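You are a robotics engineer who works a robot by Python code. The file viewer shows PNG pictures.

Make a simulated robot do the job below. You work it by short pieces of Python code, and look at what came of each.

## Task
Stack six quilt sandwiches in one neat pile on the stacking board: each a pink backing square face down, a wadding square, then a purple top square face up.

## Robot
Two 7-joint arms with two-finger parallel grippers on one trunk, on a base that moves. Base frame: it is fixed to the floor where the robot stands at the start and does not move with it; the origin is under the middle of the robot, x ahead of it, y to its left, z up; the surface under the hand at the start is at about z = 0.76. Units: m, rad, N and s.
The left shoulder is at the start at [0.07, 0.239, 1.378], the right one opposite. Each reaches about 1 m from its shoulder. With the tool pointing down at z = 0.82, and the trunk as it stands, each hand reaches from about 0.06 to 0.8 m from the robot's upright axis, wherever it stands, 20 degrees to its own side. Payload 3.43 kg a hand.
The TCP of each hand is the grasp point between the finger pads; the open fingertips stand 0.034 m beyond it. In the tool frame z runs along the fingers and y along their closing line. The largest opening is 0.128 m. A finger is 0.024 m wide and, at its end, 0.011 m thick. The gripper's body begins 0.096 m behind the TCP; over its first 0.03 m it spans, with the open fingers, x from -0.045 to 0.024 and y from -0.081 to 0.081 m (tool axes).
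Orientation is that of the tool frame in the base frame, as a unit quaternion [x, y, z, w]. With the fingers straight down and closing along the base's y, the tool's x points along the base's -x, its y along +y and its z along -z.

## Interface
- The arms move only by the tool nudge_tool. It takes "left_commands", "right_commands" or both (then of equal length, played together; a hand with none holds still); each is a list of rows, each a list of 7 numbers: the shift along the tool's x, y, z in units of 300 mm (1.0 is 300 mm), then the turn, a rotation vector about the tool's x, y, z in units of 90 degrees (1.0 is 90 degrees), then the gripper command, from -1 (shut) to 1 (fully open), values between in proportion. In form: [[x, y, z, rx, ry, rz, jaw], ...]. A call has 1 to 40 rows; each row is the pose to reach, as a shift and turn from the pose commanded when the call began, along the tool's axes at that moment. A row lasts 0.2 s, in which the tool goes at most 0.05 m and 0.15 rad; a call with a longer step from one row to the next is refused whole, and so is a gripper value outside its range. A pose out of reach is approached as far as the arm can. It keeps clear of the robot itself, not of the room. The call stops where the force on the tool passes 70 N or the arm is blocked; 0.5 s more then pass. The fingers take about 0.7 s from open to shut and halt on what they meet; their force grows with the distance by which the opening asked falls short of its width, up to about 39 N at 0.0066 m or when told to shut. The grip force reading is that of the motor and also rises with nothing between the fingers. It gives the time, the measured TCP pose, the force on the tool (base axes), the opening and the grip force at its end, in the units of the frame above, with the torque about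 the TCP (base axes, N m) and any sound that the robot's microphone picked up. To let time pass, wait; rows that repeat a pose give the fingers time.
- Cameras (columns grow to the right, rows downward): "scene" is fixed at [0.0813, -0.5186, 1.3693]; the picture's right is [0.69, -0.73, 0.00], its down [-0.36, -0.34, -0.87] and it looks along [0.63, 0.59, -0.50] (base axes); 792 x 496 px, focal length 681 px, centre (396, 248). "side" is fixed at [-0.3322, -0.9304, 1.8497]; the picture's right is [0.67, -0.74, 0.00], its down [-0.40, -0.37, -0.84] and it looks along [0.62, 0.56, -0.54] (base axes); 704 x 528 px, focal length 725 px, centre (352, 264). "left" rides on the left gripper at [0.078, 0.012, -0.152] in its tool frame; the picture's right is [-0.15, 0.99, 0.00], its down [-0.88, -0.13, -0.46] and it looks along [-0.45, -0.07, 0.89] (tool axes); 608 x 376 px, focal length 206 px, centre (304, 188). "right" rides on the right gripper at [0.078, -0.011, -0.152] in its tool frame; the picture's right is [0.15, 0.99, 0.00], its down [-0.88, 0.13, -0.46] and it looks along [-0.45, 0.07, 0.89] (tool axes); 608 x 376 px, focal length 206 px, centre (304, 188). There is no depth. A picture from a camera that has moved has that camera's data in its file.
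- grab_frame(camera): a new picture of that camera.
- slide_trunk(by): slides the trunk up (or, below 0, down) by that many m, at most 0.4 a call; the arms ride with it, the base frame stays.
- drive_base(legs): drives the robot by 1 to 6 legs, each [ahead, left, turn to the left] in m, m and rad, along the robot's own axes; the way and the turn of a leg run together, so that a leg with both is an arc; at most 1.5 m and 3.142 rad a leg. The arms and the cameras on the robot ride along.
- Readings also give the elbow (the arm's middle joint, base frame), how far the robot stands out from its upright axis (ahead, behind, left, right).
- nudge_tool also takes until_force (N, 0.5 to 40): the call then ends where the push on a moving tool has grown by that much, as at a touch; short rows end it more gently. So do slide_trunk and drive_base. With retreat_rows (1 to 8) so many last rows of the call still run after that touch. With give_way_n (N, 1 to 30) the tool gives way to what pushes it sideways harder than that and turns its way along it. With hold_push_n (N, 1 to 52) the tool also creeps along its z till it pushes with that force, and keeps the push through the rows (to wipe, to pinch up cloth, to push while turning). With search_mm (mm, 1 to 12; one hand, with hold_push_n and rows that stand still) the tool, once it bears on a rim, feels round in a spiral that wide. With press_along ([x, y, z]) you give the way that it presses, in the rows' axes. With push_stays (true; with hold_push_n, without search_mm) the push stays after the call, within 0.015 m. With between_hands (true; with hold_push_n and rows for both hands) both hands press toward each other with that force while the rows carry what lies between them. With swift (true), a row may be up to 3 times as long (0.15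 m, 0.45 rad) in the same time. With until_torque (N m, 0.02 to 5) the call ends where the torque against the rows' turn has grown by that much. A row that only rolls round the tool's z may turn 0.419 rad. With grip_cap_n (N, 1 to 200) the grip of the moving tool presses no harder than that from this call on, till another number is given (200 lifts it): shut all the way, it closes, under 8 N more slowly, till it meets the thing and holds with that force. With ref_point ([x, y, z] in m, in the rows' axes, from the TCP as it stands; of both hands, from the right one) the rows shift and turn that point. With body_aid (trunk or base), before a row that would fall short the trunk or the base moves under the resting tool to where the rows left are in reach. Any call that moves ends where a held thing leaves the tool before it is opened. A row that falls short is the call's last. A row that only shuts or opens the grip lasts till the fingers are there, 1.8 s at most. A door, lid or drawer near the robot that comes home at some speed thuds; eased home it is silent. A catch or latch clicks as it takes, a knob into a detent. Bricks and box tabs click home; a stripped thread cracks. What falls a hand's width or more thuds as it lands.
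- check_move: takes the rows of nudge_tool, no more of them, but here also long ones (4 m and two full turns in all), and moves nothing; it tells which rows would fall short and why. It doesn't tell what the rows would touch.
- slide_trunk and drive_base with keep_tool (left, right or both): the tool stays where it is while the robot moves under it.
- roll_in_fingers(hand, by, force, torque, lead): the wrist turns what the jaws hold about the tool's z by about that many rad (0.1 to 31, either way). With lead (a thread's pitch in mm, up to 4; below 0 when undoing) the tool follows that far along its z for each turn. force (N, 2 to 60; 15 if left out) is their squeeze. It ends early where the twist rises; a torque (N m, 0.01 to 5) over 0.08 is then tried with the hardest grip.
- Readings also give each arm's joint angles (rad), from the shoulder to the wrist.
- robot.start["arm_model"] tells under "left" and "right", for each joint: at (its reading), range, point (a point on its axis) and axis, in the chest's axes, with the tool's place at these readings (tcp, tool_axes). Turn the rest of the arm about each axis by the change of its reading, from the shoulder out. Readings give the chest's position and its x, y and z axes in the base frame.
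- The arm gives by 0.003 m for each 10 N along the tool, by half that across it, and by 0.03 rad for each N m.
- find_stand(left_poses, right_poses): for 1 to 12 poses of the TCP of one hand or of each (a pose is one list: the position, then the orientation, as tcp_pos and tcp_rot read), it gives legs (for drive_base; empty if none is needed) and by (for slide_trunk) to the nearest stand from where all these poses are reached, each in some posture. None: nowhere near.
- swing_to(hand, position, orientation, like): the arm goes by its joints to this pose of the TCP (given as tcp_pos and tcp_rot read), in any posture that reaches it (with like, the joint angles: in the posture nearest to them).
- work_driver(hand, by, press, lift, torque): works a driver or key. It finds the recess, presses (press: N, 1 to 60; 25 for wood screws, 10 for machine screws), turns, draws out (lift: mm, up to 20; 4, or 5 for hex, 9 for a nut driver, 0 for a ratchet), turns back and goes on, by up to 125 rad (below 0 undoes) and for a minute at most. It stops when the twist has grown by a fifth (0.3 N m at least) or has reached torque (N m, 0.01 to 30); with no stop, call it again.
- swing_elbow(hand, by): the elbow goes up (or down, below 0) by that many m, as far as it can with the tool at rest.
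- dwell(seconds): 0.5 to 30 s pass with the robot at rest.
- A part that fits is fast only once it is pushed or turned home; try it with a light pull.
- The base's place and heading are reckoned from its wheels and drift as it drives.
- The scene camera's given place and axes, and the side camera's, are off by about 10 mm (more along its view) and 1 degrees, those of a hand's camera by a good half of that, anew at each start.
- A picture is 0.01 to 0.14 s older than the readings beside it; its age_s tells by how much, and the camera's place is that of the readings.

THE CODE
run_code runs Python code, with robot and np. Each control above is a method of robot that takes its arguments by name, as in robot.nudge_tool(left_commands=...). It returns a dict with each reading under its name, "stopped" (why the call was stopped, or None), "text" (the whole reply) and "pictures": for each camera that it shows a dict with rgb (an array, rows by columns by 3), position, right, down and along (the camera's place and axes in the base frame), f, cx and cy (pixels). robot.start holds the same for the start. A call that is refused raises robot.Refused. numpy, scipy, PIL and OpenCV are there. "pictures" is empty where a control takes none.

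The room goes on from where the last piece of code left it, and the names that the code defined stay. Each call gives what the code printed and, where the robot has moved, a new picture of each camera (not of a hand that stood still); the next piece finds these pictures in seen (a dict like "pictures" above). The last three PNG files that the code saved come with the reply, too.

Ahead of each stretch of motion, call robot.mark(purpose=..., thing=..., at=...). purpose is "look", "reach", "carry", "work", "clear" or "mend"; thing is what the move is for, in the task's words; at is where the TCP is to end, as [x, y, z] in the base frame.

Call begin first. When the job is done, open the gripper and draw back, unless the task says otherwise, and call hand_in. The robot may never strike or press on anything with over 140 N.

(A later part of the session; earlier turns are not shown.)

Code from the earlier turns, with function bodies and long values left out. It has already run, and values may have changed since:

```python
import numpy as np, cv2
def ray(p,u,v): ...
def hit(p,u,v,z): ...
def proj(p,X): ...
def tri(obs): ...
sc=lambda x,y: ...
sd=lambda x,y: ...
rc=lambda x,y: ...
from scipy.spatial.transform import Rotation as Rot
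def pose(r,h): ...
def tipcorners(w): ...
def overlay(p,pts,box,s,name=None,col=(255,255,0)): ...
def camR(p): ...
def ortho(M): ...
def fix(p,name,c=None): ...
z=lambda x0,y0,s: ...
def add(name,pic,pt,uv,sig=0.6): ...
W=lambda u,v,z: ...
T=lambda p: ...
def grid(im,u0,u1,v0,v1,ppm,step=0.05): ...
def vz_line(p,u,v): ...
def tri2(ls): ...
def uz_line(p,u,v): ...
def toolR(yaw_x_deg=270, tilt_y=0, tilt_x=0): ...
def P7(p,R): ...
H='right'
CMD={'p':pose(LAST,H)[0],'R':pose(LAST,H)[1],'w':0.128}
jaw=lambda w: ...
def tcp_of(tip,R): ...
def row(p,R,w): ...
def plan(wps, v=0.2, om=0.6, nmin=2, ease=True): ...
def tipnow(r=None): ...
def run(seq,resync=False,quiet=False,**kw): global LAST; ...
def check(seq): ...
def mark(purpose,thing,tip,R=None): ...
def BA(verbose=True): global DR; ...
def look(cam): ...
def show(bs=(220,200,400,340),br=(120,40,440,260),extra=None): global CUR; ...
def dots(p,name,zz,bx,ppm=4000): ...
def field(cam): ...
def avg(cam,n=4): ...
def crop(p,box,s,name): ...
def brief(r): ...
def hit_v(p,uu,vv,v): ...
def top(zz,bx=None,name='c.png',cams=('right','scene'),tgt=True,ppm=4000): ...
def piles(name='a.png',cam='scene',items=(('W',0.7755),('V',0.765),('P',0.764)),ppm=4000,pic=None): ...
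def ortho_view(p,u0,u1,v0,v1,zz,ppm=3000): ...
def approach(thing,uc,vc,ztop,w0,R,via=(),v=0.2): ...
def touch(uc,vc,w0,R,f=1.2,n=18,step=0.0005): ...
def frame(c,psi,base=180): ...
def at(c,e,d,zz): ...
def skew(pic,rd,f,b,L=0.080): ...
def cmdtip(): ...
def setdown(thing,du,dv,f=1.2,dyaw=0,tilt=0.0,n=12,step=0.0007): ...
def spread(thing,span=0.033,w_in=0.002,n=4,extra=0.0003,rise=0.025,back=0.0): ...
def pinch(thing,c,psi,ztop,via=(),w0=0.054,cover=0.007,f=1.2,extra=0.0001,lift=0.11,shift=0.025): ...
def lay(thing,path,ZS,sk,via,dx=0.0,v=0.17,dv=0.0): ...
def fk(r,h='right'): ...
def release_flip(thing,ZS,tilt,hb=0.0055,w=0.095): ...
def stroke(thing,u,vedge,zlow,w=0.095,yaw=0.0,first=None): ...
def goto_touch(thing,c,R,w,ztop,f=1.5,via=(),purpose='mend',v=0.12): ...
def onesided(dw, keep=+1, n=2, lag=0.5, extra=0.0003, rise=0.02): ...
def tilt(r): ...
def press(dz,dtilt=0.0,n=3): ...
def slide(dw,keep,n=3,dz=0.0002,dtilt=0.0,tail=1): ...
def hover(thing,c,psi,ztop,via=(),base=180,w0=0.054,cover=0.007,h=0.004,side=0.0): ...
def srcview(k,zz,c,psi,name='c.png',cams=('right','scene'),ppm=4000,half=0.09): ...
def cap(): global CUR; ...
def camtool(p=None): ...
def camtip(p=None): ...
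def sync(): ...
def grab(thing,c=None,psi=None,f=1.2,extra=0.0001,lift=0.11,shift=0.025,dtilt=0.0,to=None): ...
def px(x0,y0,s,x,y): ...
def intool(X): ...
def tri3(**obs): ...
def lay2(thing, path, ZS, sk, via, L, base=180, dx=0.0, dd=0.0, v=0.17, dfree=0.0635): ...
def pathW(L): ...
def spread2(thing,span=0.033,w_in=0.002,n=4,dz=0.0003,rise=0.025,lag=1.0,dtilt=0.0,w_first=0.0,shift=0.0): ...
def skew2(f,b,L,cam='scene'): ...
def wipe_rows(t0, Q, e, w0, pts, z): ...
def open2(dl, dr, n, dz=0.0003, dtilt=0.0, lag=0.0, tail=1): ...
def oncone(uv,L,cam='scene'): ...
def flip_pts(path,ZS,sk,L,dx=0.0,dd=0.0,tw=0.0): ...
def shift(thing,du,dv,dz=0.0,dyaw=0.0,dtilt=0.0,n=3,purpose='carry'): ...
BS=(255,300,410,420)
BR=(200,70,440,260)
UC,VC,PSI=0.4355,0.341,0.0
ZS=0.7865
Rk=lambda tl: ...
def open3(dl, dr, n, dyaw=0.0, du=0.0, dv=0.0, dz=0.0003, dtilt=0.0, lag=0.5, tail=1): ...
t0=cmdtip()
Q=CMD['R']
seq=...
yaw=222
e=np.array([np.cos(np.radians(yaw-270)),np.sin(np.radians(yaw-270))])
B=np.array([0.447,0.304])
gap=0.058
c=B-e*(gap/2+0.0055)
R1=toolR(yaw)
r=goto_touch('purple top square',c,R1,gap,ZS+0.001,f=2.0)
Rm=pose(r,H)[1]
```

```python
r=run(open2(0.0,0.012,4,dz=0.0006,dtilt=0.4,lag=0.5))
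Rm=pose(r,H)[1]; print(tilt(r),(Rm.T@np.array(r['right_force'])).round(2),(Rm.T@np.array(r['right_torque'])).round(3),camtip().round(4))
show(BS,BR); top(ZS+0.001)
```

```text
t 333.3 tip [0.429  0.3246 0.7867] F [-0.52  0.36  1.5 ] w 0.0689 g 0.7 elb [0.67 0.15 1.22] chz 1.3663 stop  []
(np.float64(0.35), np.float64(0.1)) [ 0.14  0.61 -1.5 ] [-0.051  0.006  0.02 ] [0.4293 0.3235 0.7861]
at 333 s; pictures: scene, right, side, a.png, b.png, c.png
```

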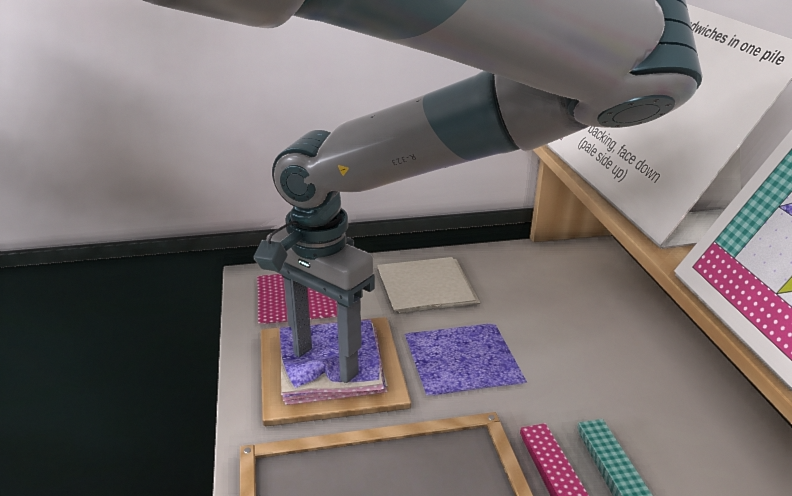

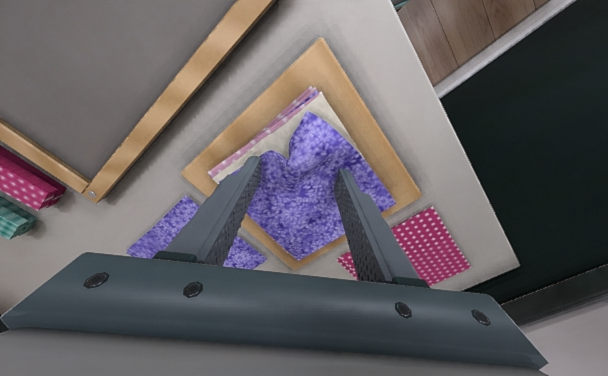

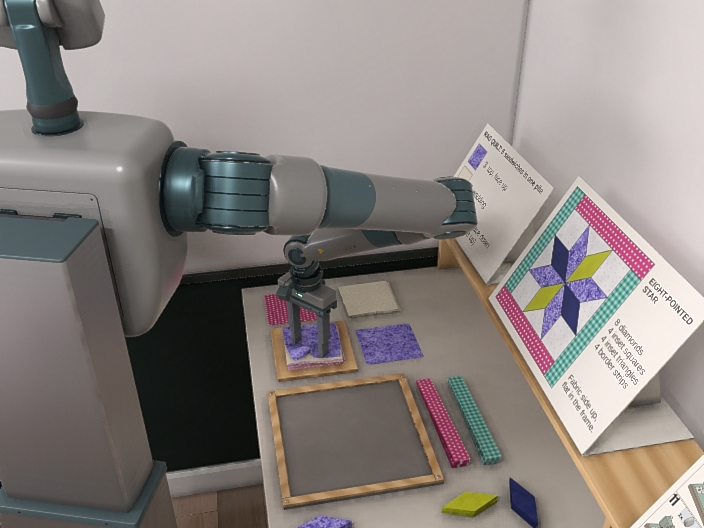

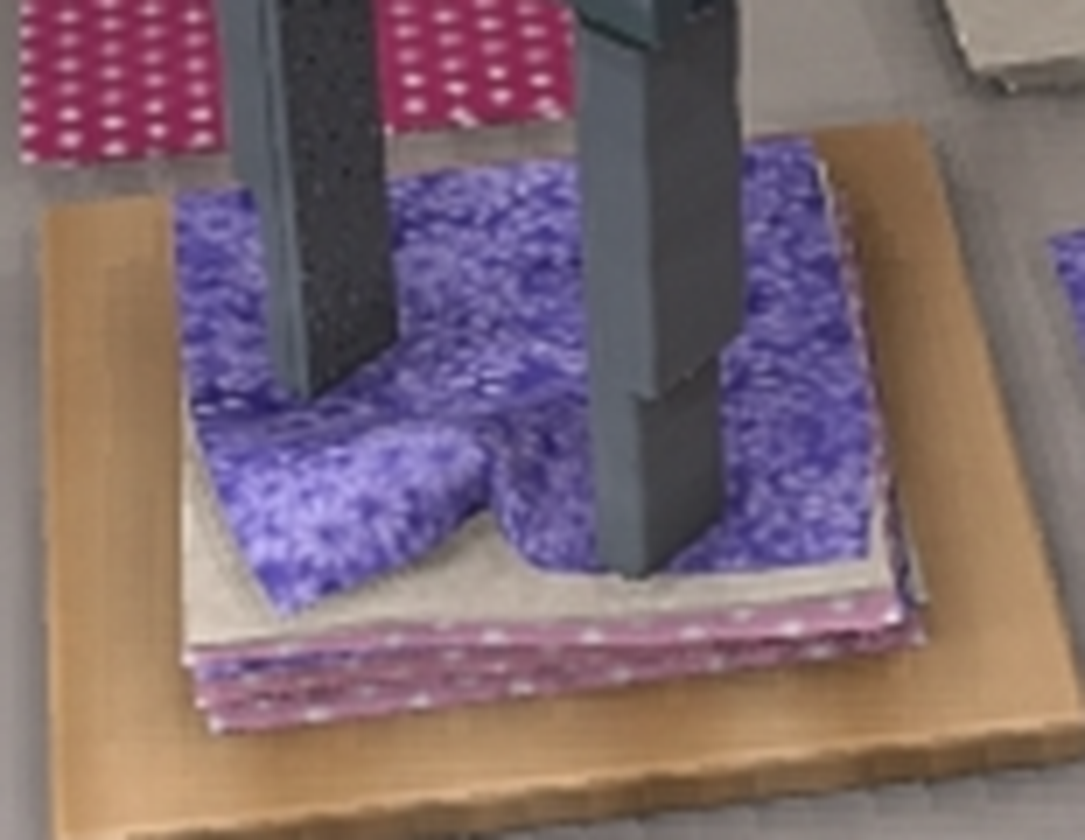

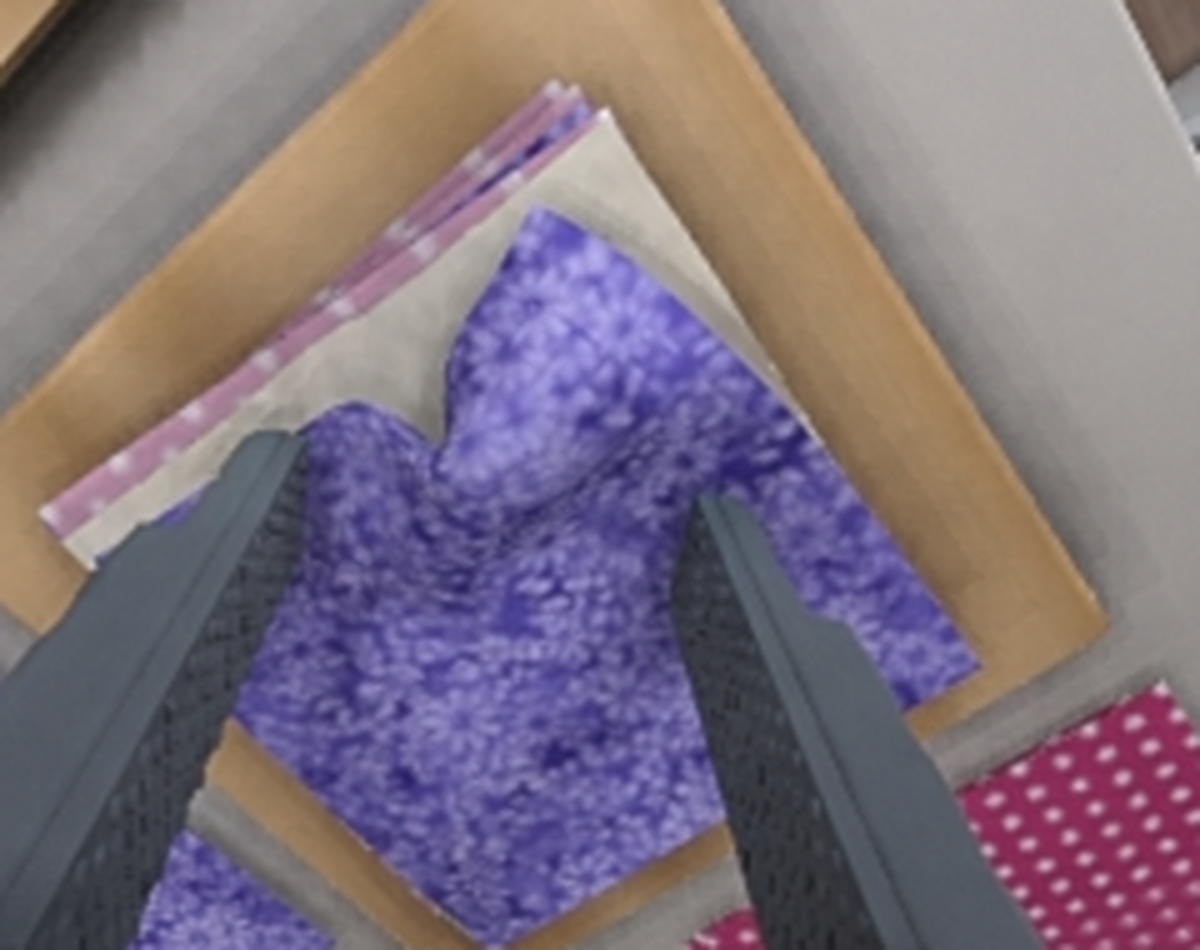

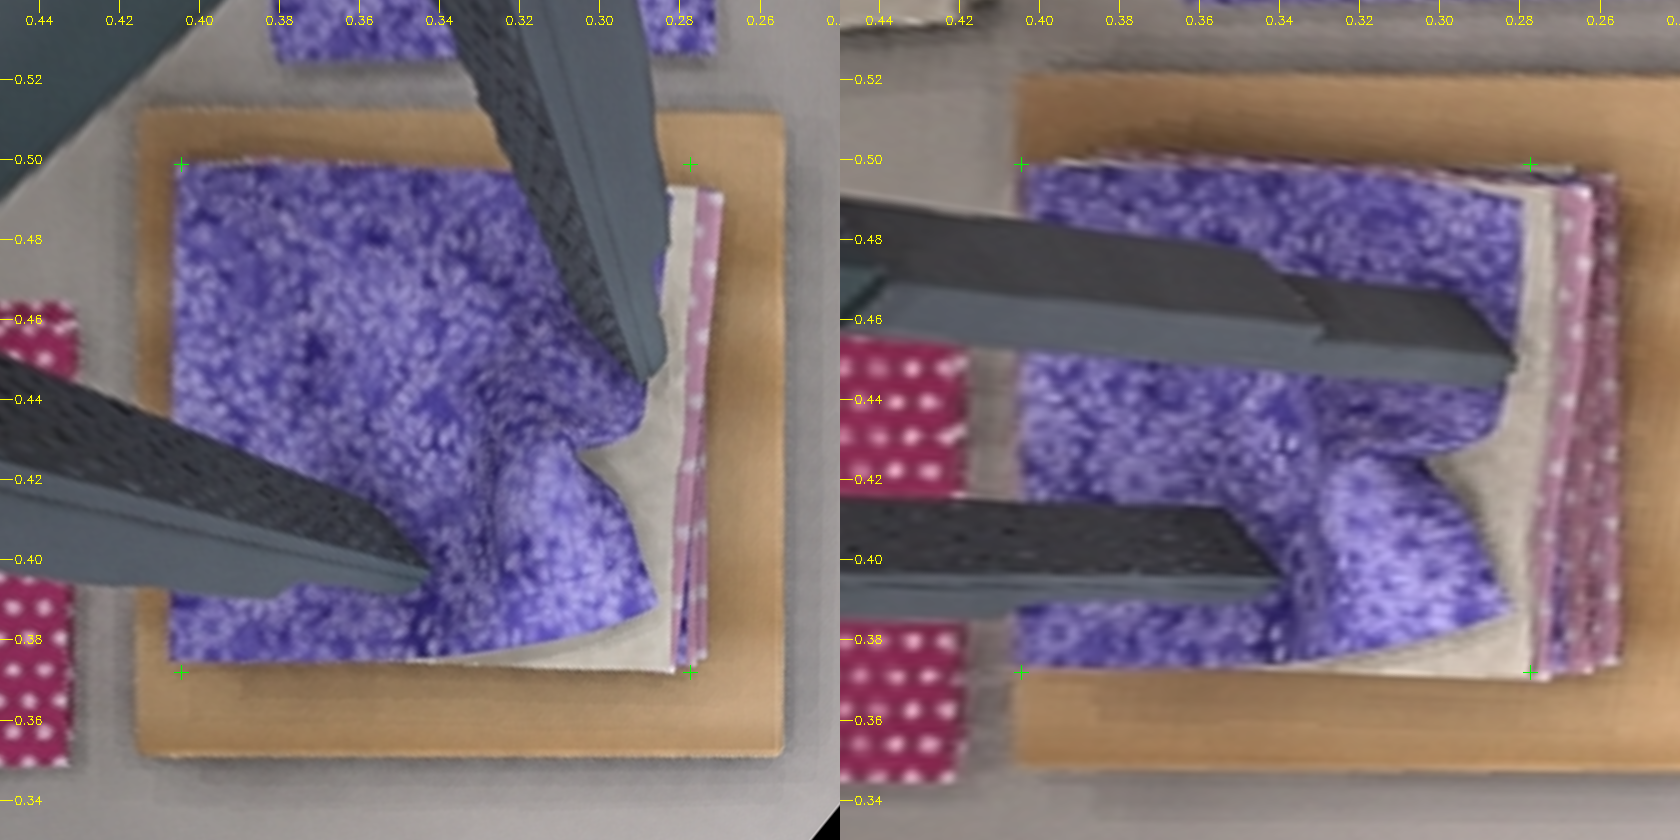

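```python
yaw=288; ey=np.array([np.cos(np.radians(yaw-90)),np.sin(np.radians(yaw-90))]); A=np.array([0.395,0.302]); gap=0.056; c=A-ey*(gap/2+0.0055); R1=toolR(yaw)
print(ey,c); t0=cmdtip(); Q=CMD['R']
r=goto_touch('purple top square',c,R1,gap,ZS+0.003,f=2.0,via=[((t0[0],t0[1],ZS+0.010),Q,0.069),((0.429,0.320,ZS+0.026),toolR(245),0.064),((c[0],c[1],ZS+0.024),toolR(280),gap)])
Rm=pose(r,H)[1]; print(tilt(r),(Rm.T@np.array(r['right_force'])).round(2),(Rm.T@np.array(r['right_torque'])).round(3),camtip().round(4))
show(BS,BR); top(ZS+0.001)
```

```text
[-0.95105652 -0.30901699] [0.42686039 0.31235207]
t 336.7 tip [0.4268 0.3125 0.7902] F [-1.1 -0.2 -0.3] w 0.054 g 0.1 elb [0.67 0.17 1.25] chz 1.3679 stop  []
t 339.7 tip [0.4263 0.3119 0.7851] F [-0.02  0.36  1.1 ] w 0.0552 g 0.1 elb [0.67 0.17 1.25] chz 1.3679 stop stopped in row 12 (right hand): the force on the tool changed by as mu []
(np.float64(0.05), np.float64(-0.32)) [-0.34 -0.09 -1.1 ] [-0.012  0.025 -0.01 ] [0.4271 0.3129 0.7856]
at 340 s; pictures: scene, right, side, a.png, b.png, c.png
```

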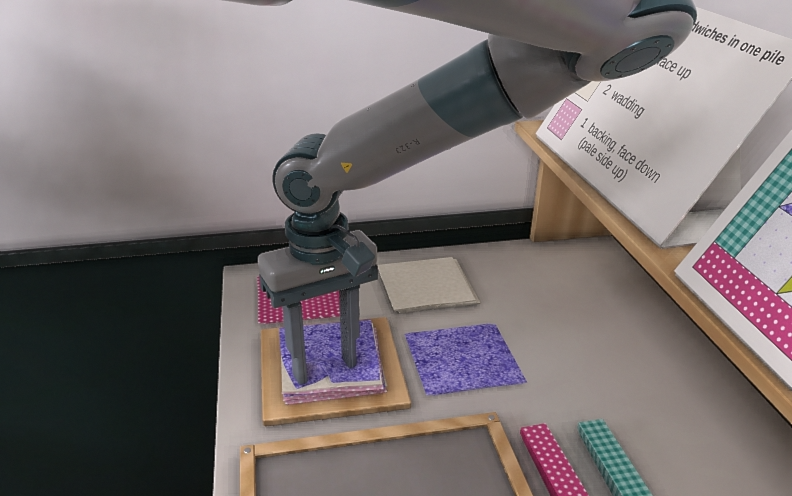

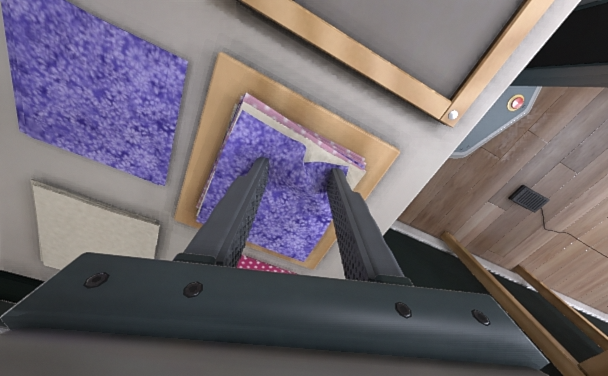

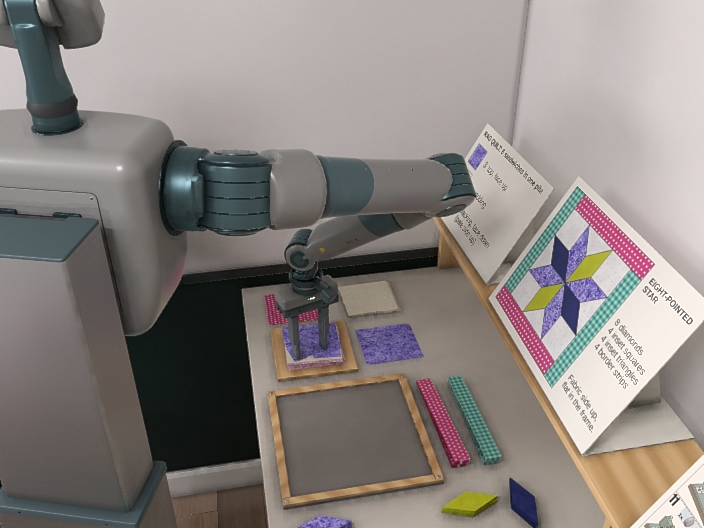

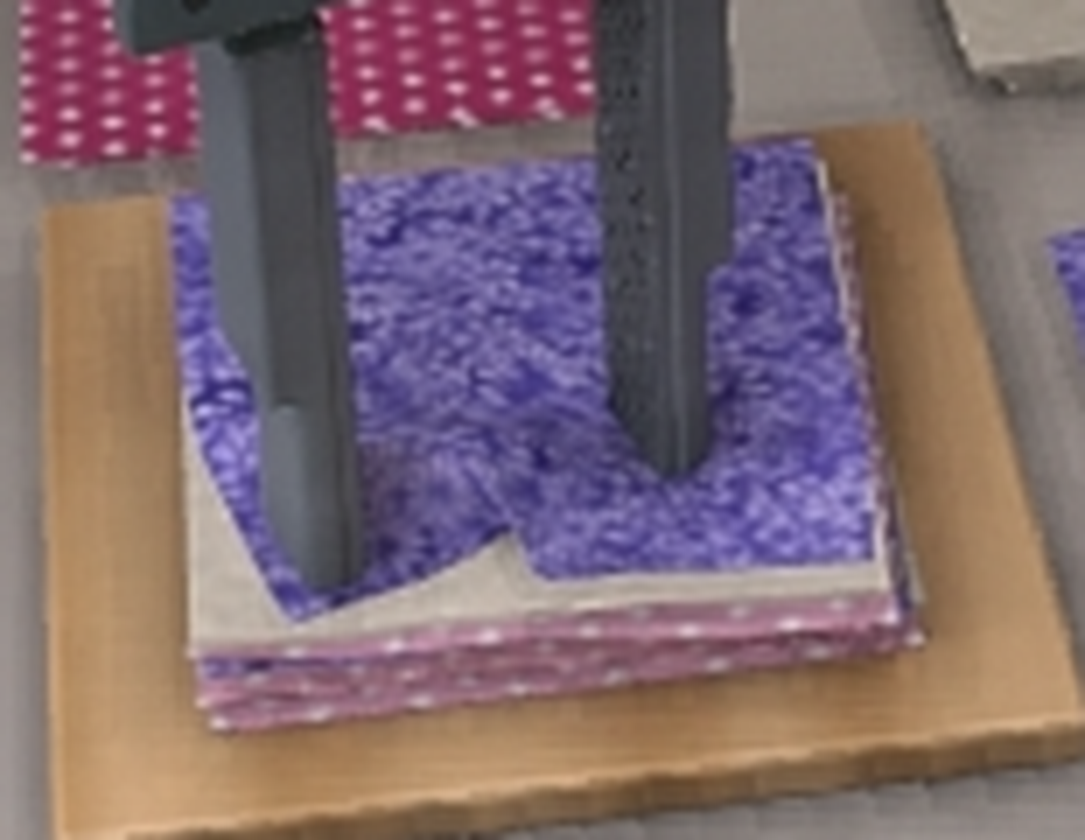

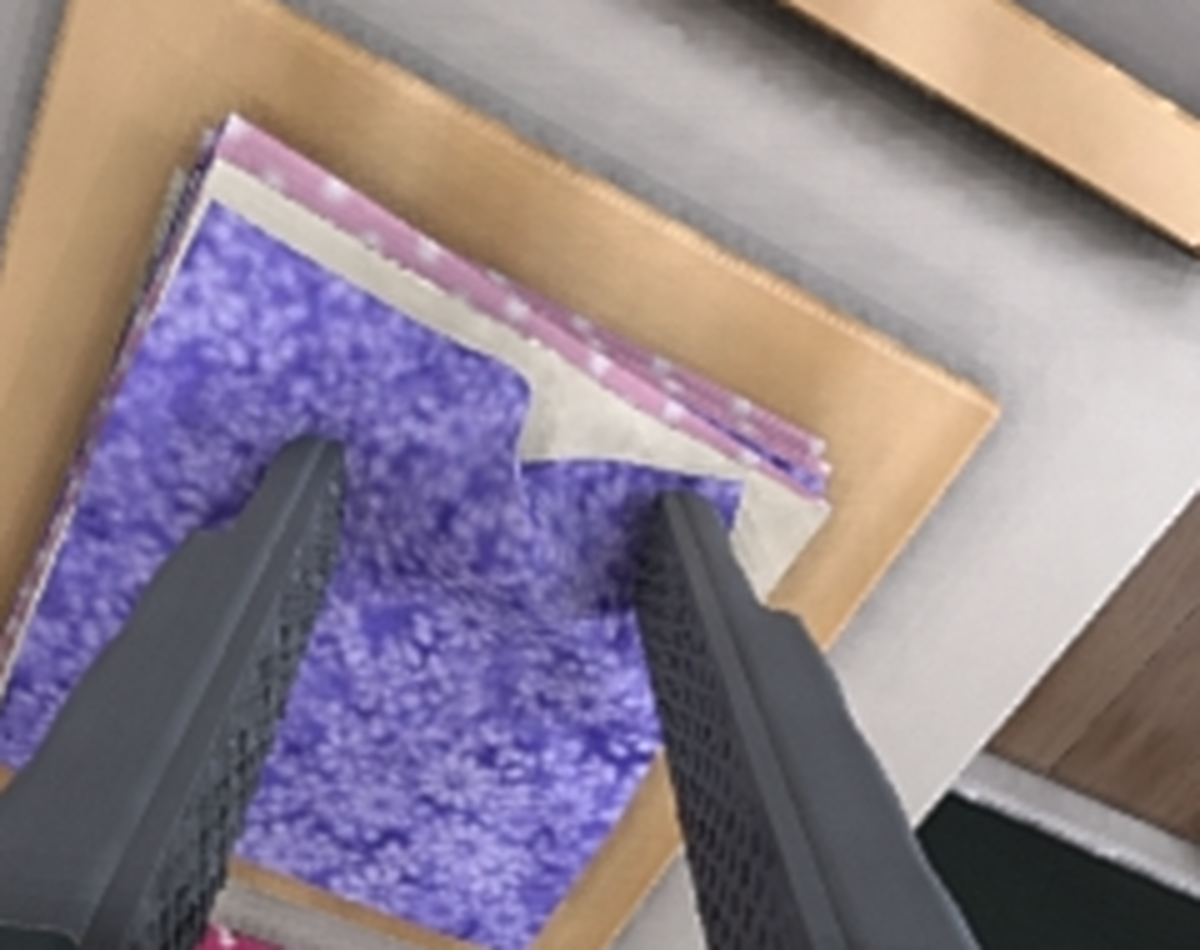

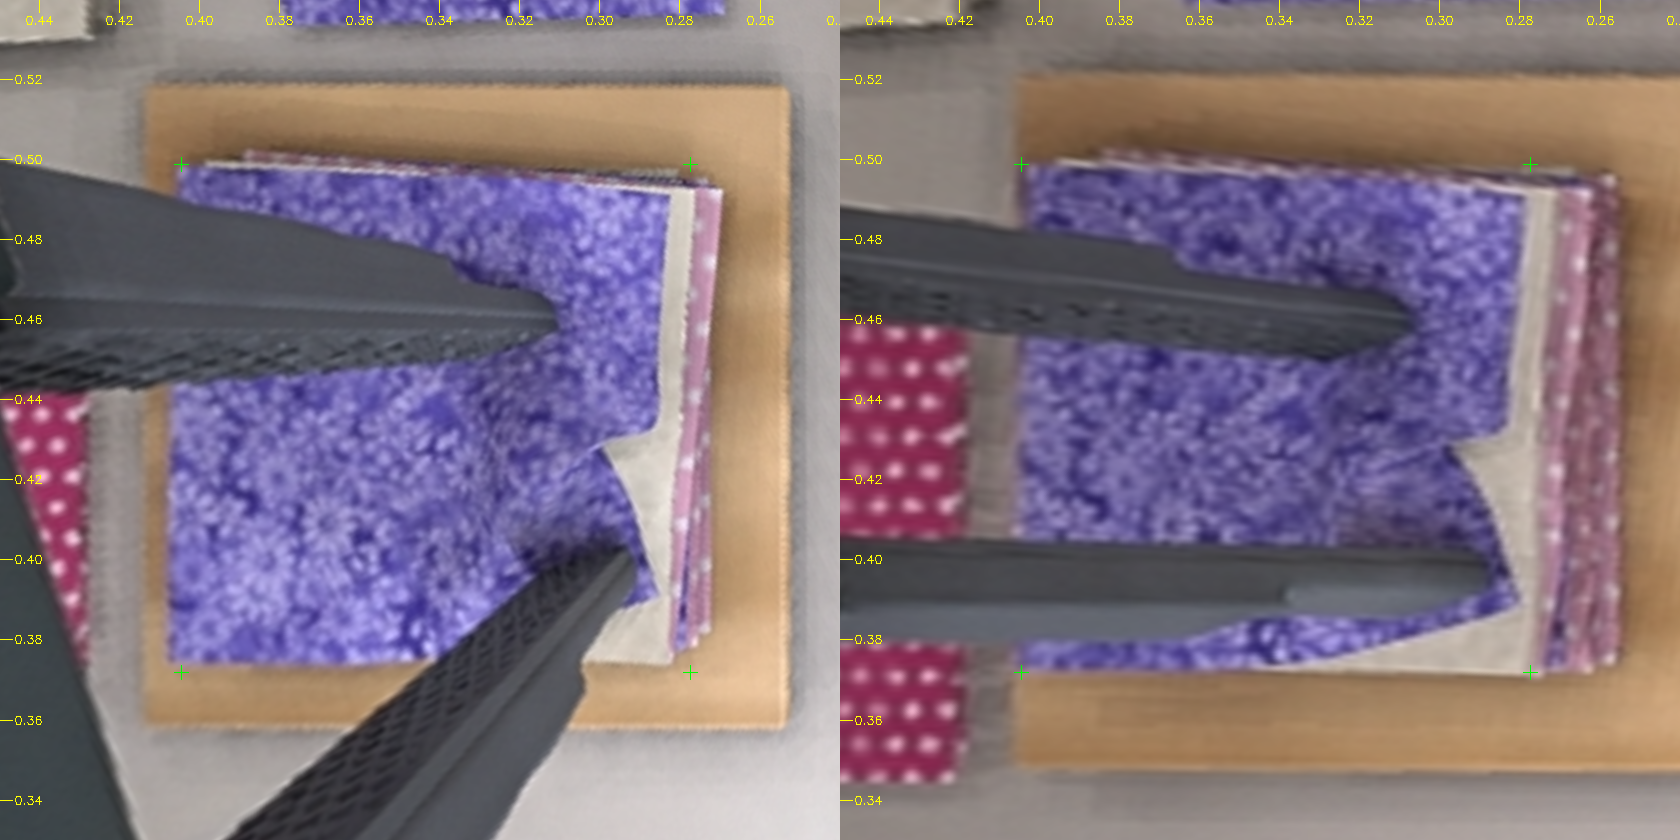

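```python
r=run(open2(0.014,0.001,4,dz=0.0005,dtilt=-0.1,lag=0.5))
Rm=pose(r,H)[1]; print(tilt(r),(Rm.T@np.array(r['right_force'])).round(2),(Rm.T@np.array(r['right_torque'])).round(3),camtip().round(4))
show(BS,BR); top(ZS+0.001)
```

```text
t 341.5 tip [0.4199 0.3106 0.7852] F [-0.38 -0.16  2.2 ] w 0.07 g 0.2 elb [0.66 0.18 1.25] chz 1.3679 stop  []
(np.float64(0.08), np.float64(-0.48)) [ 0.05  0.41 -2.2 ] [0.076 0.006 0.001] [0.4216 0.3097 0.7853]
at 342 s; pictures: scene, right, side, a.png, b.png, c.png
```

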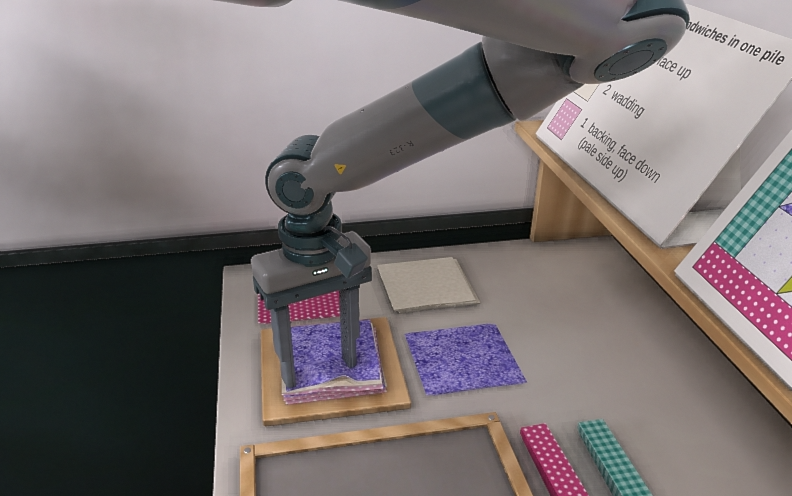

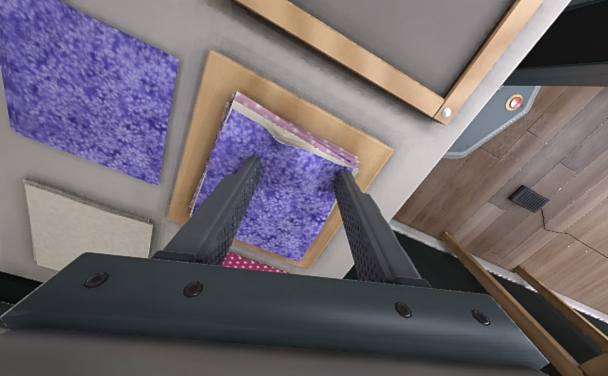

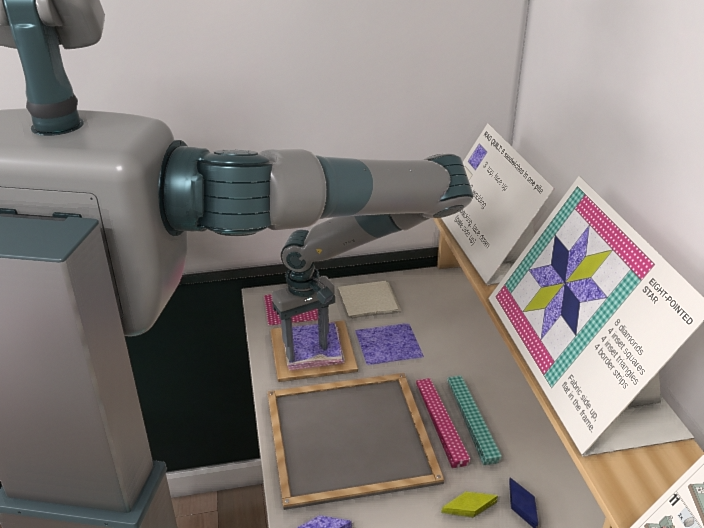

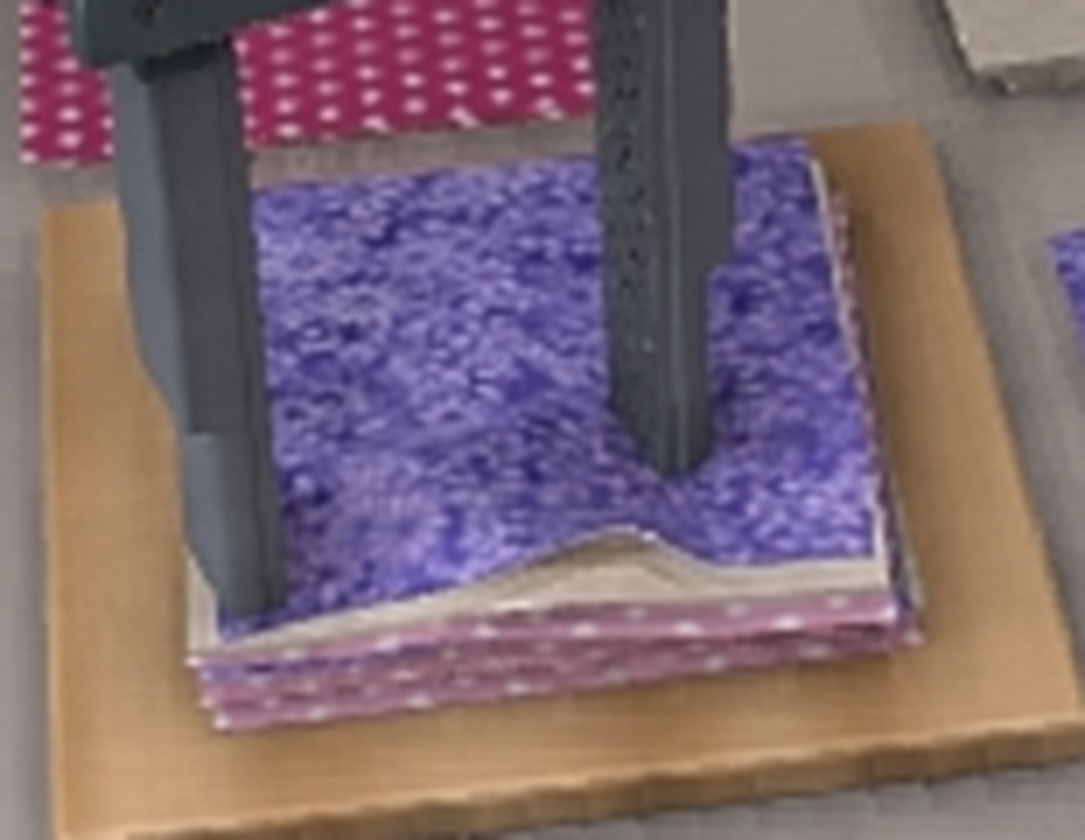

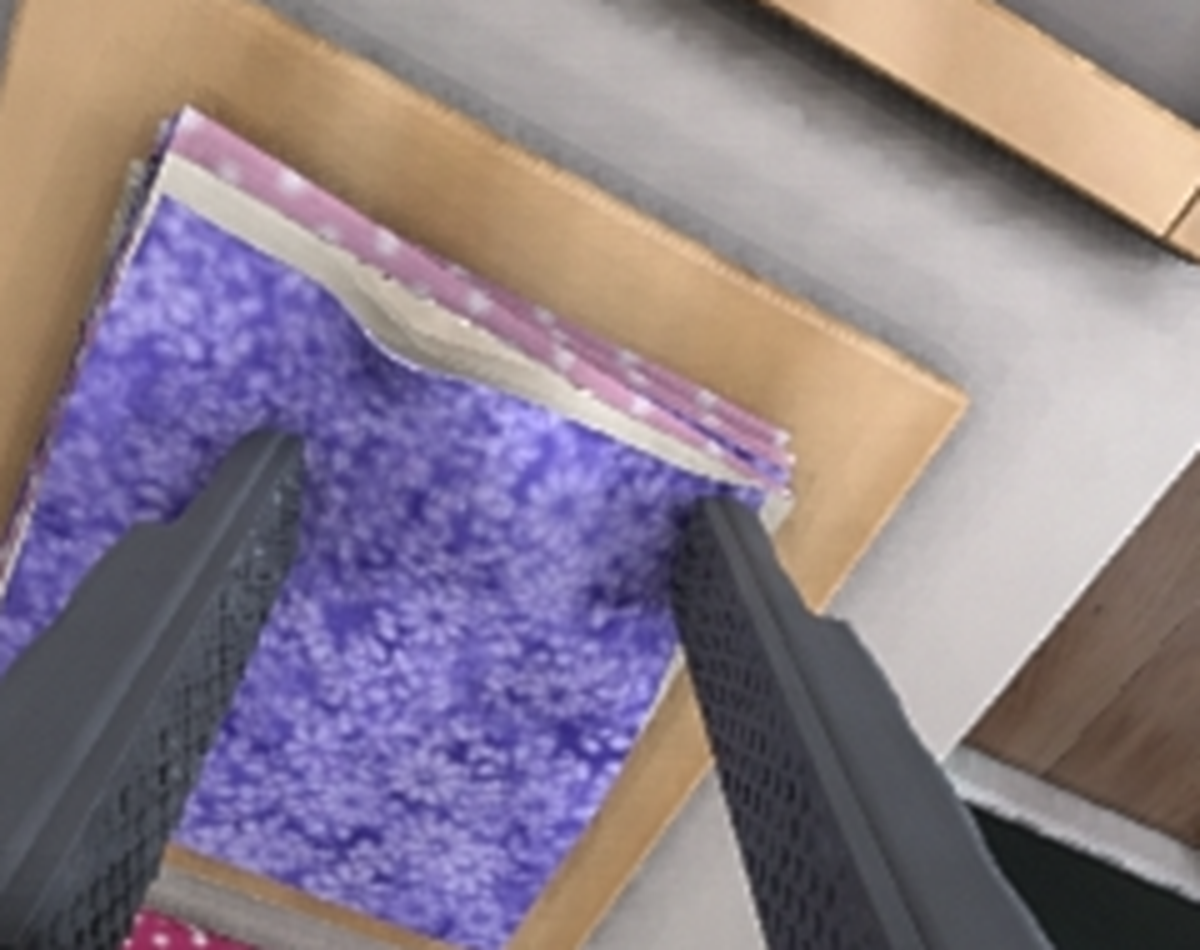

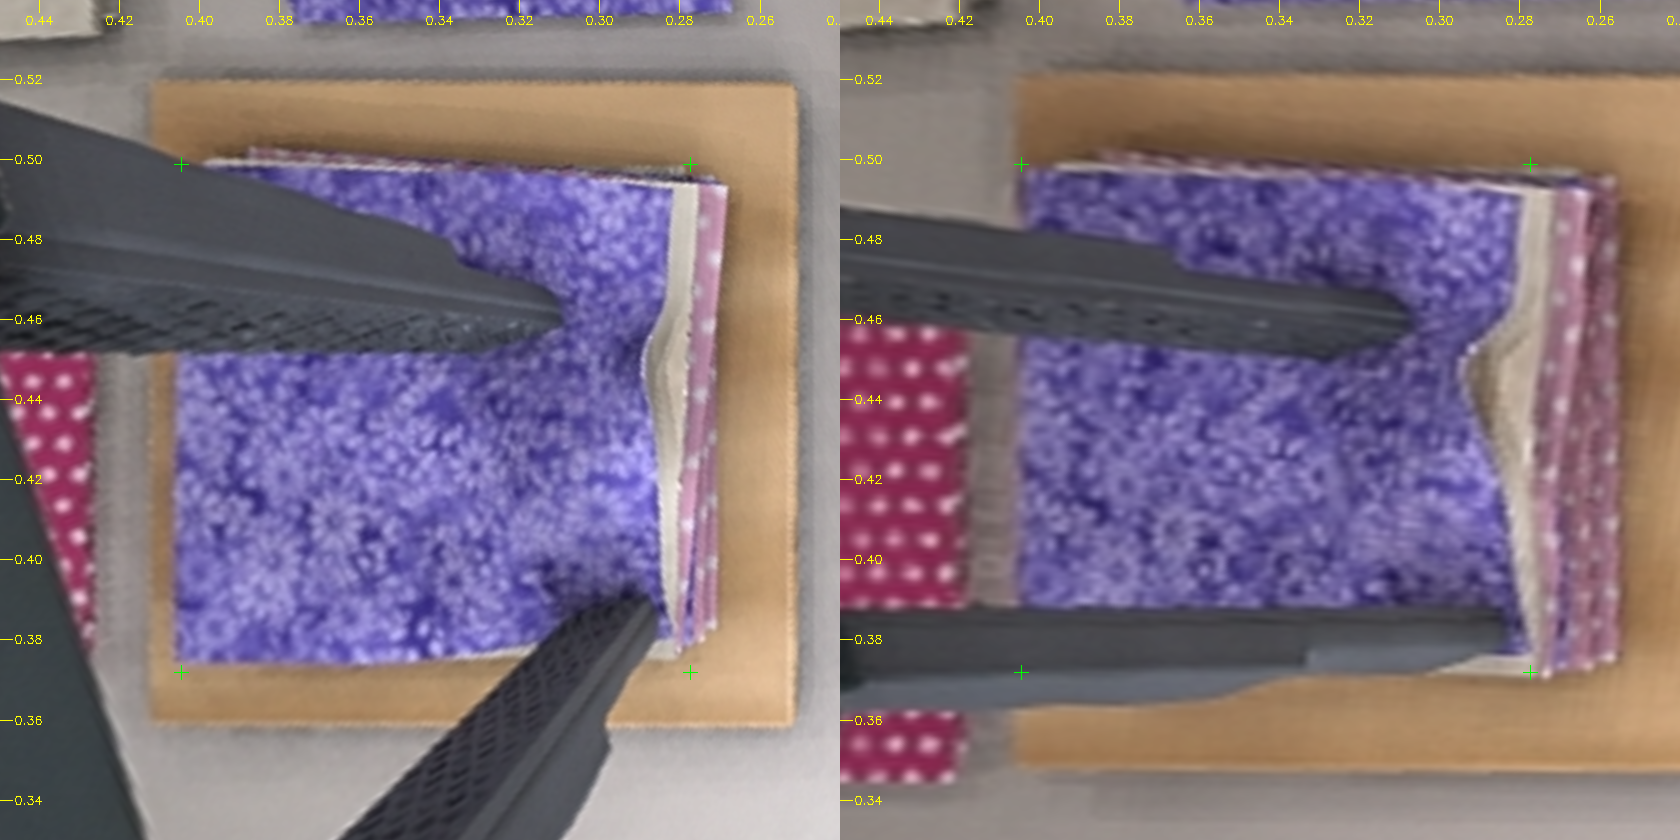

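```python
r=run(open2(0.0035,0.001,2,dz=0.0,dtilt=0.15,lag=0.0,tail=0))
t0=cmdtip(); Q=CMD['R']
mark('clear','purple top square',(0.42,0.345,ZS+0.035),toolR(280))
run(plan([((t0[0],t0[1],ZS+0.012),Q,0.074),((0.42,0.345,ZS+0.035),toolR(280),0.065)],v=0.12))
show(BS,BR); top(ZS+0.001); piles('b.png',pic=avg('scene'),items=(('W',0.767),('V',0.762),('P',0.762)))
```

```text
t 342.1 tip [0.4195 0.3109 0.7849] F [-0.34  0.12  2.5 ] w 0.075 g 0.0 elb [0.66 0.17 1.24] chz 1.3679 stop  []
t 343.5 tip [0.4187 0.3447 0.8224] F [ 0.06 -0.08  0.  ] w 0.0647 g 0.0 elb [0.67 0.19 1.27] chz 1.3679 stop  []
at 344 s; pictures: scene, right, side, a.png, c.png, b.png
```

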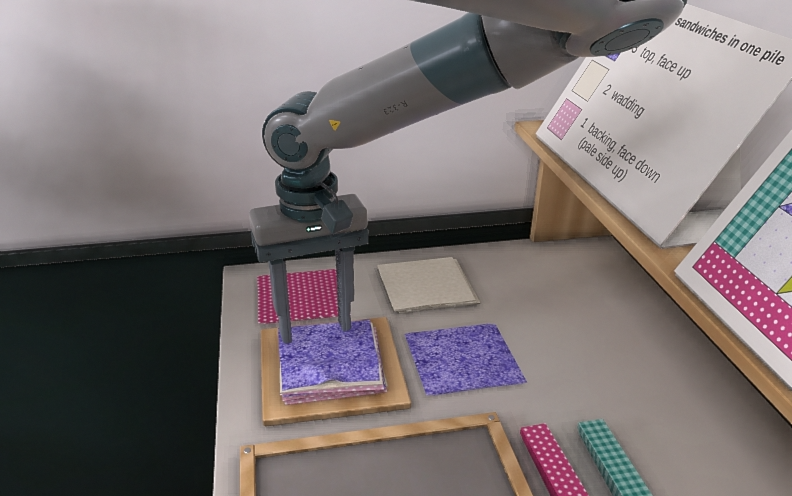

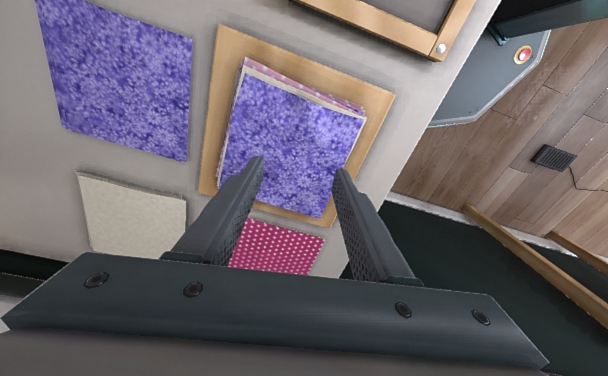

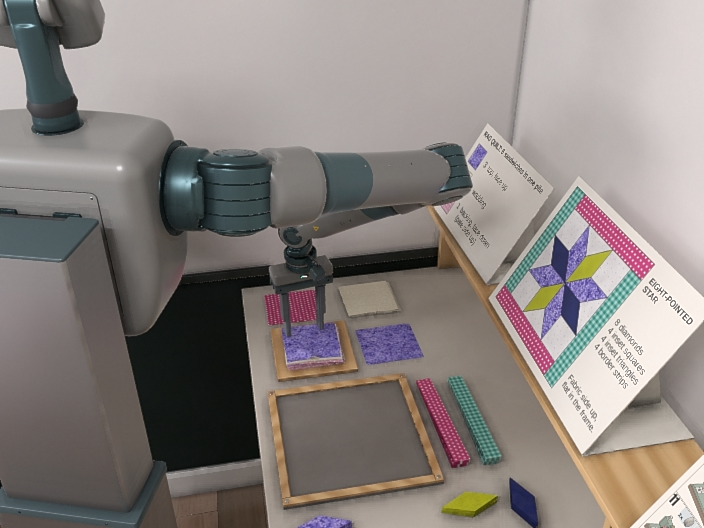

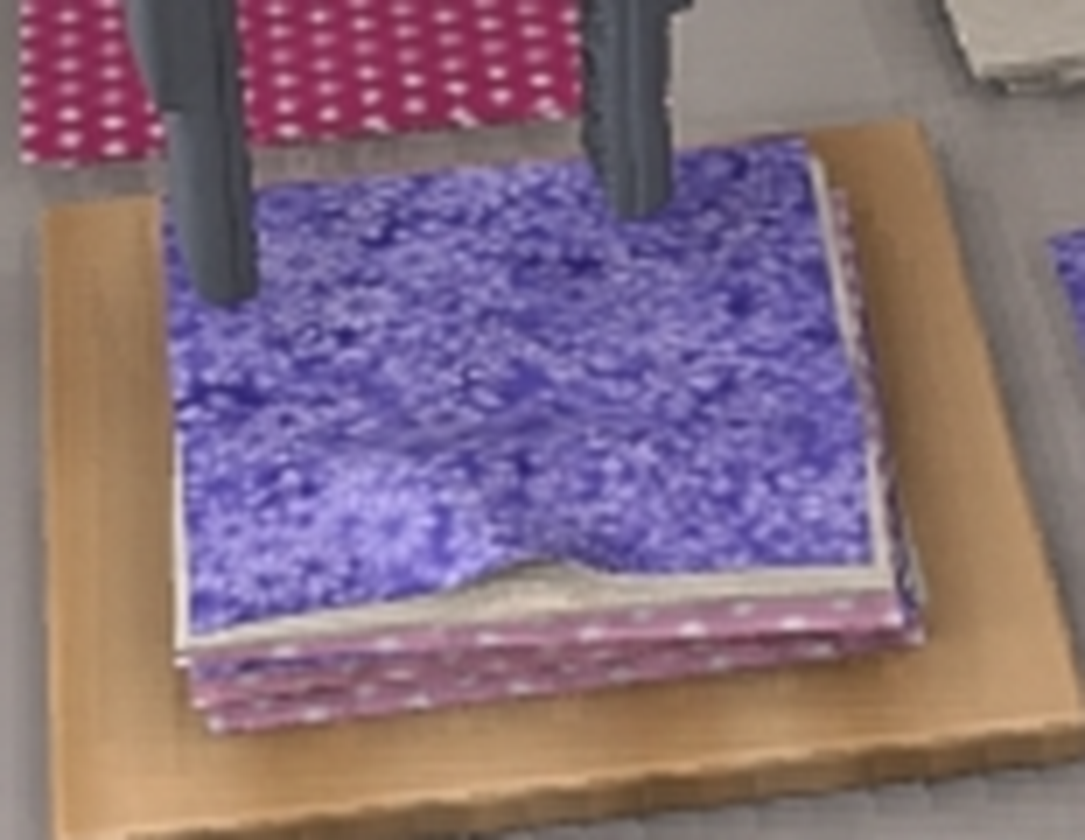

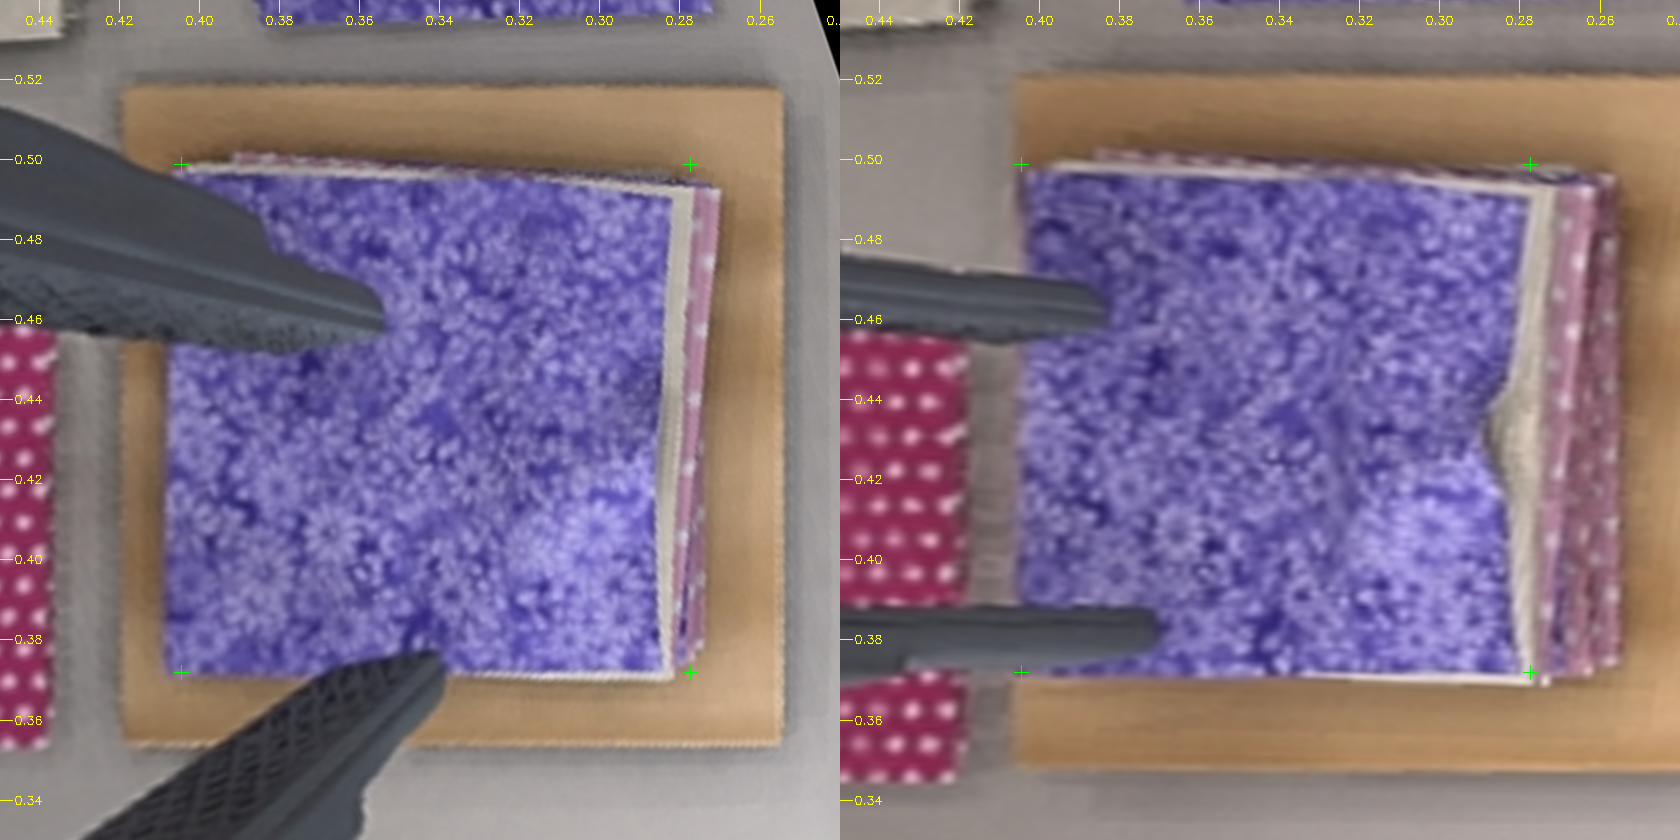

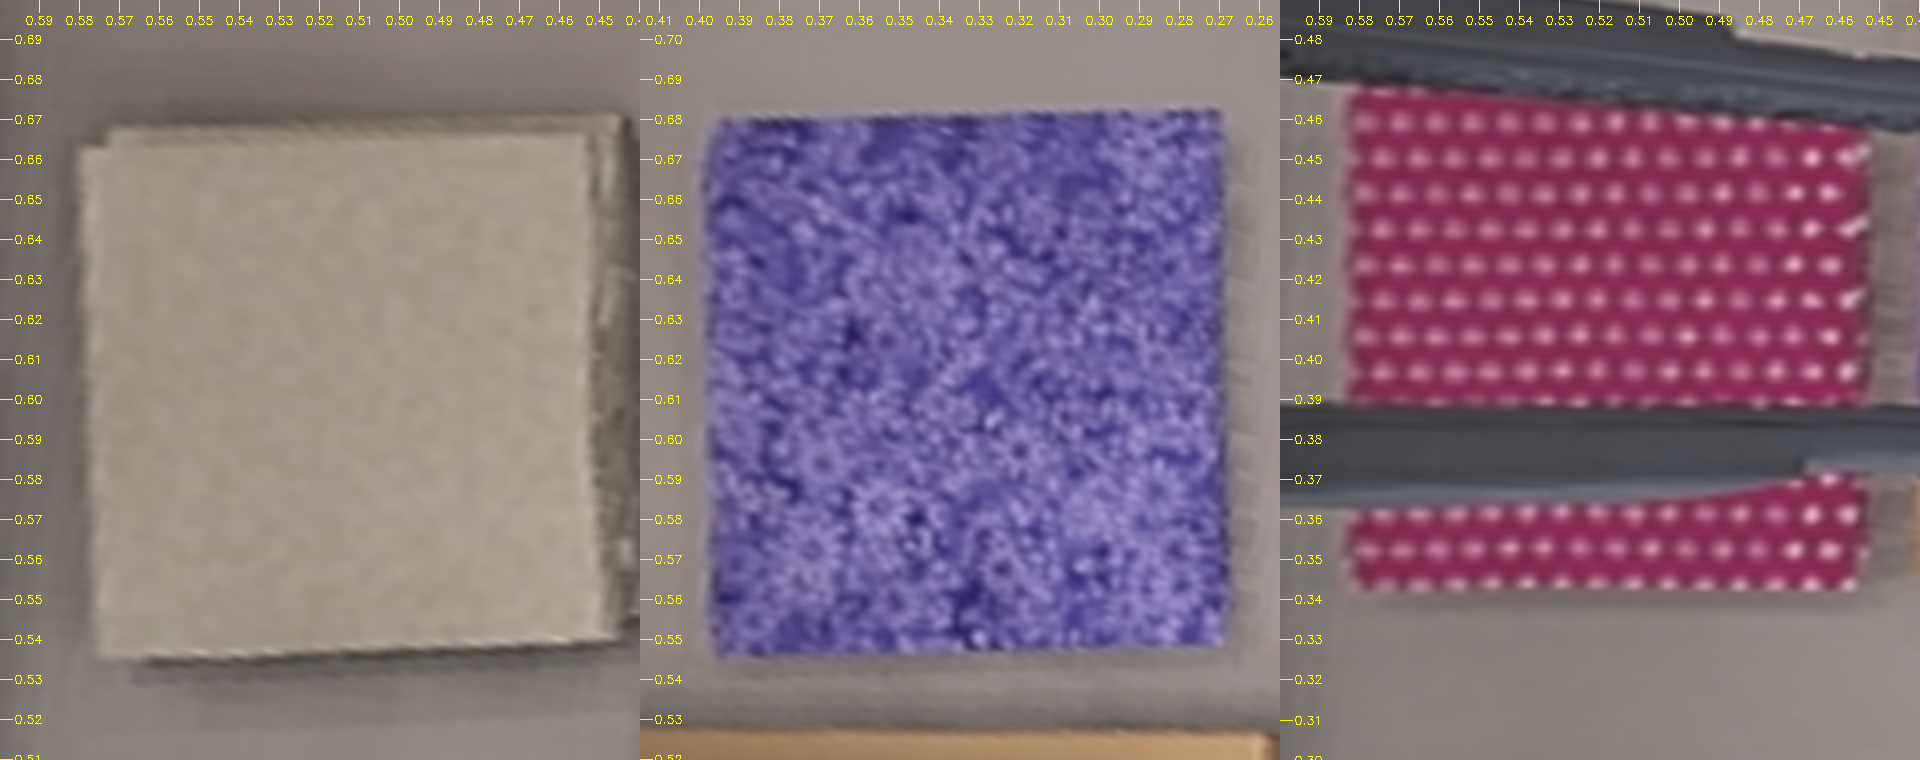

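```python
UC,VC,PSI=0.4345,0.343,-1.5; ZS=0.7868
hover('pink backing square',(0.4055,0.5195),0.0,0.7630,via=[((0.428,0.45,0.815),toolR(273))],base=270)
cap(); srcview('P',0.7615,(0.4055,0.5195),0.0); crop(CUR['right'],(150,0,460,260),4,'b.png')
```

```text
t 345.3 tip [0.4354 0.5197 0.7661] F [-0.14  0.02 -0.5 ] w 0.0546 g 0.1 elb [0.58 0.28 1.23] chz 1.3699 stop  []
aim [0.435  0.5195 0.763 ] tilt (np.float64(-0.2), np.float64(0.1))
at 345 s; pictures: scene, right, side, c.png, b.png
```

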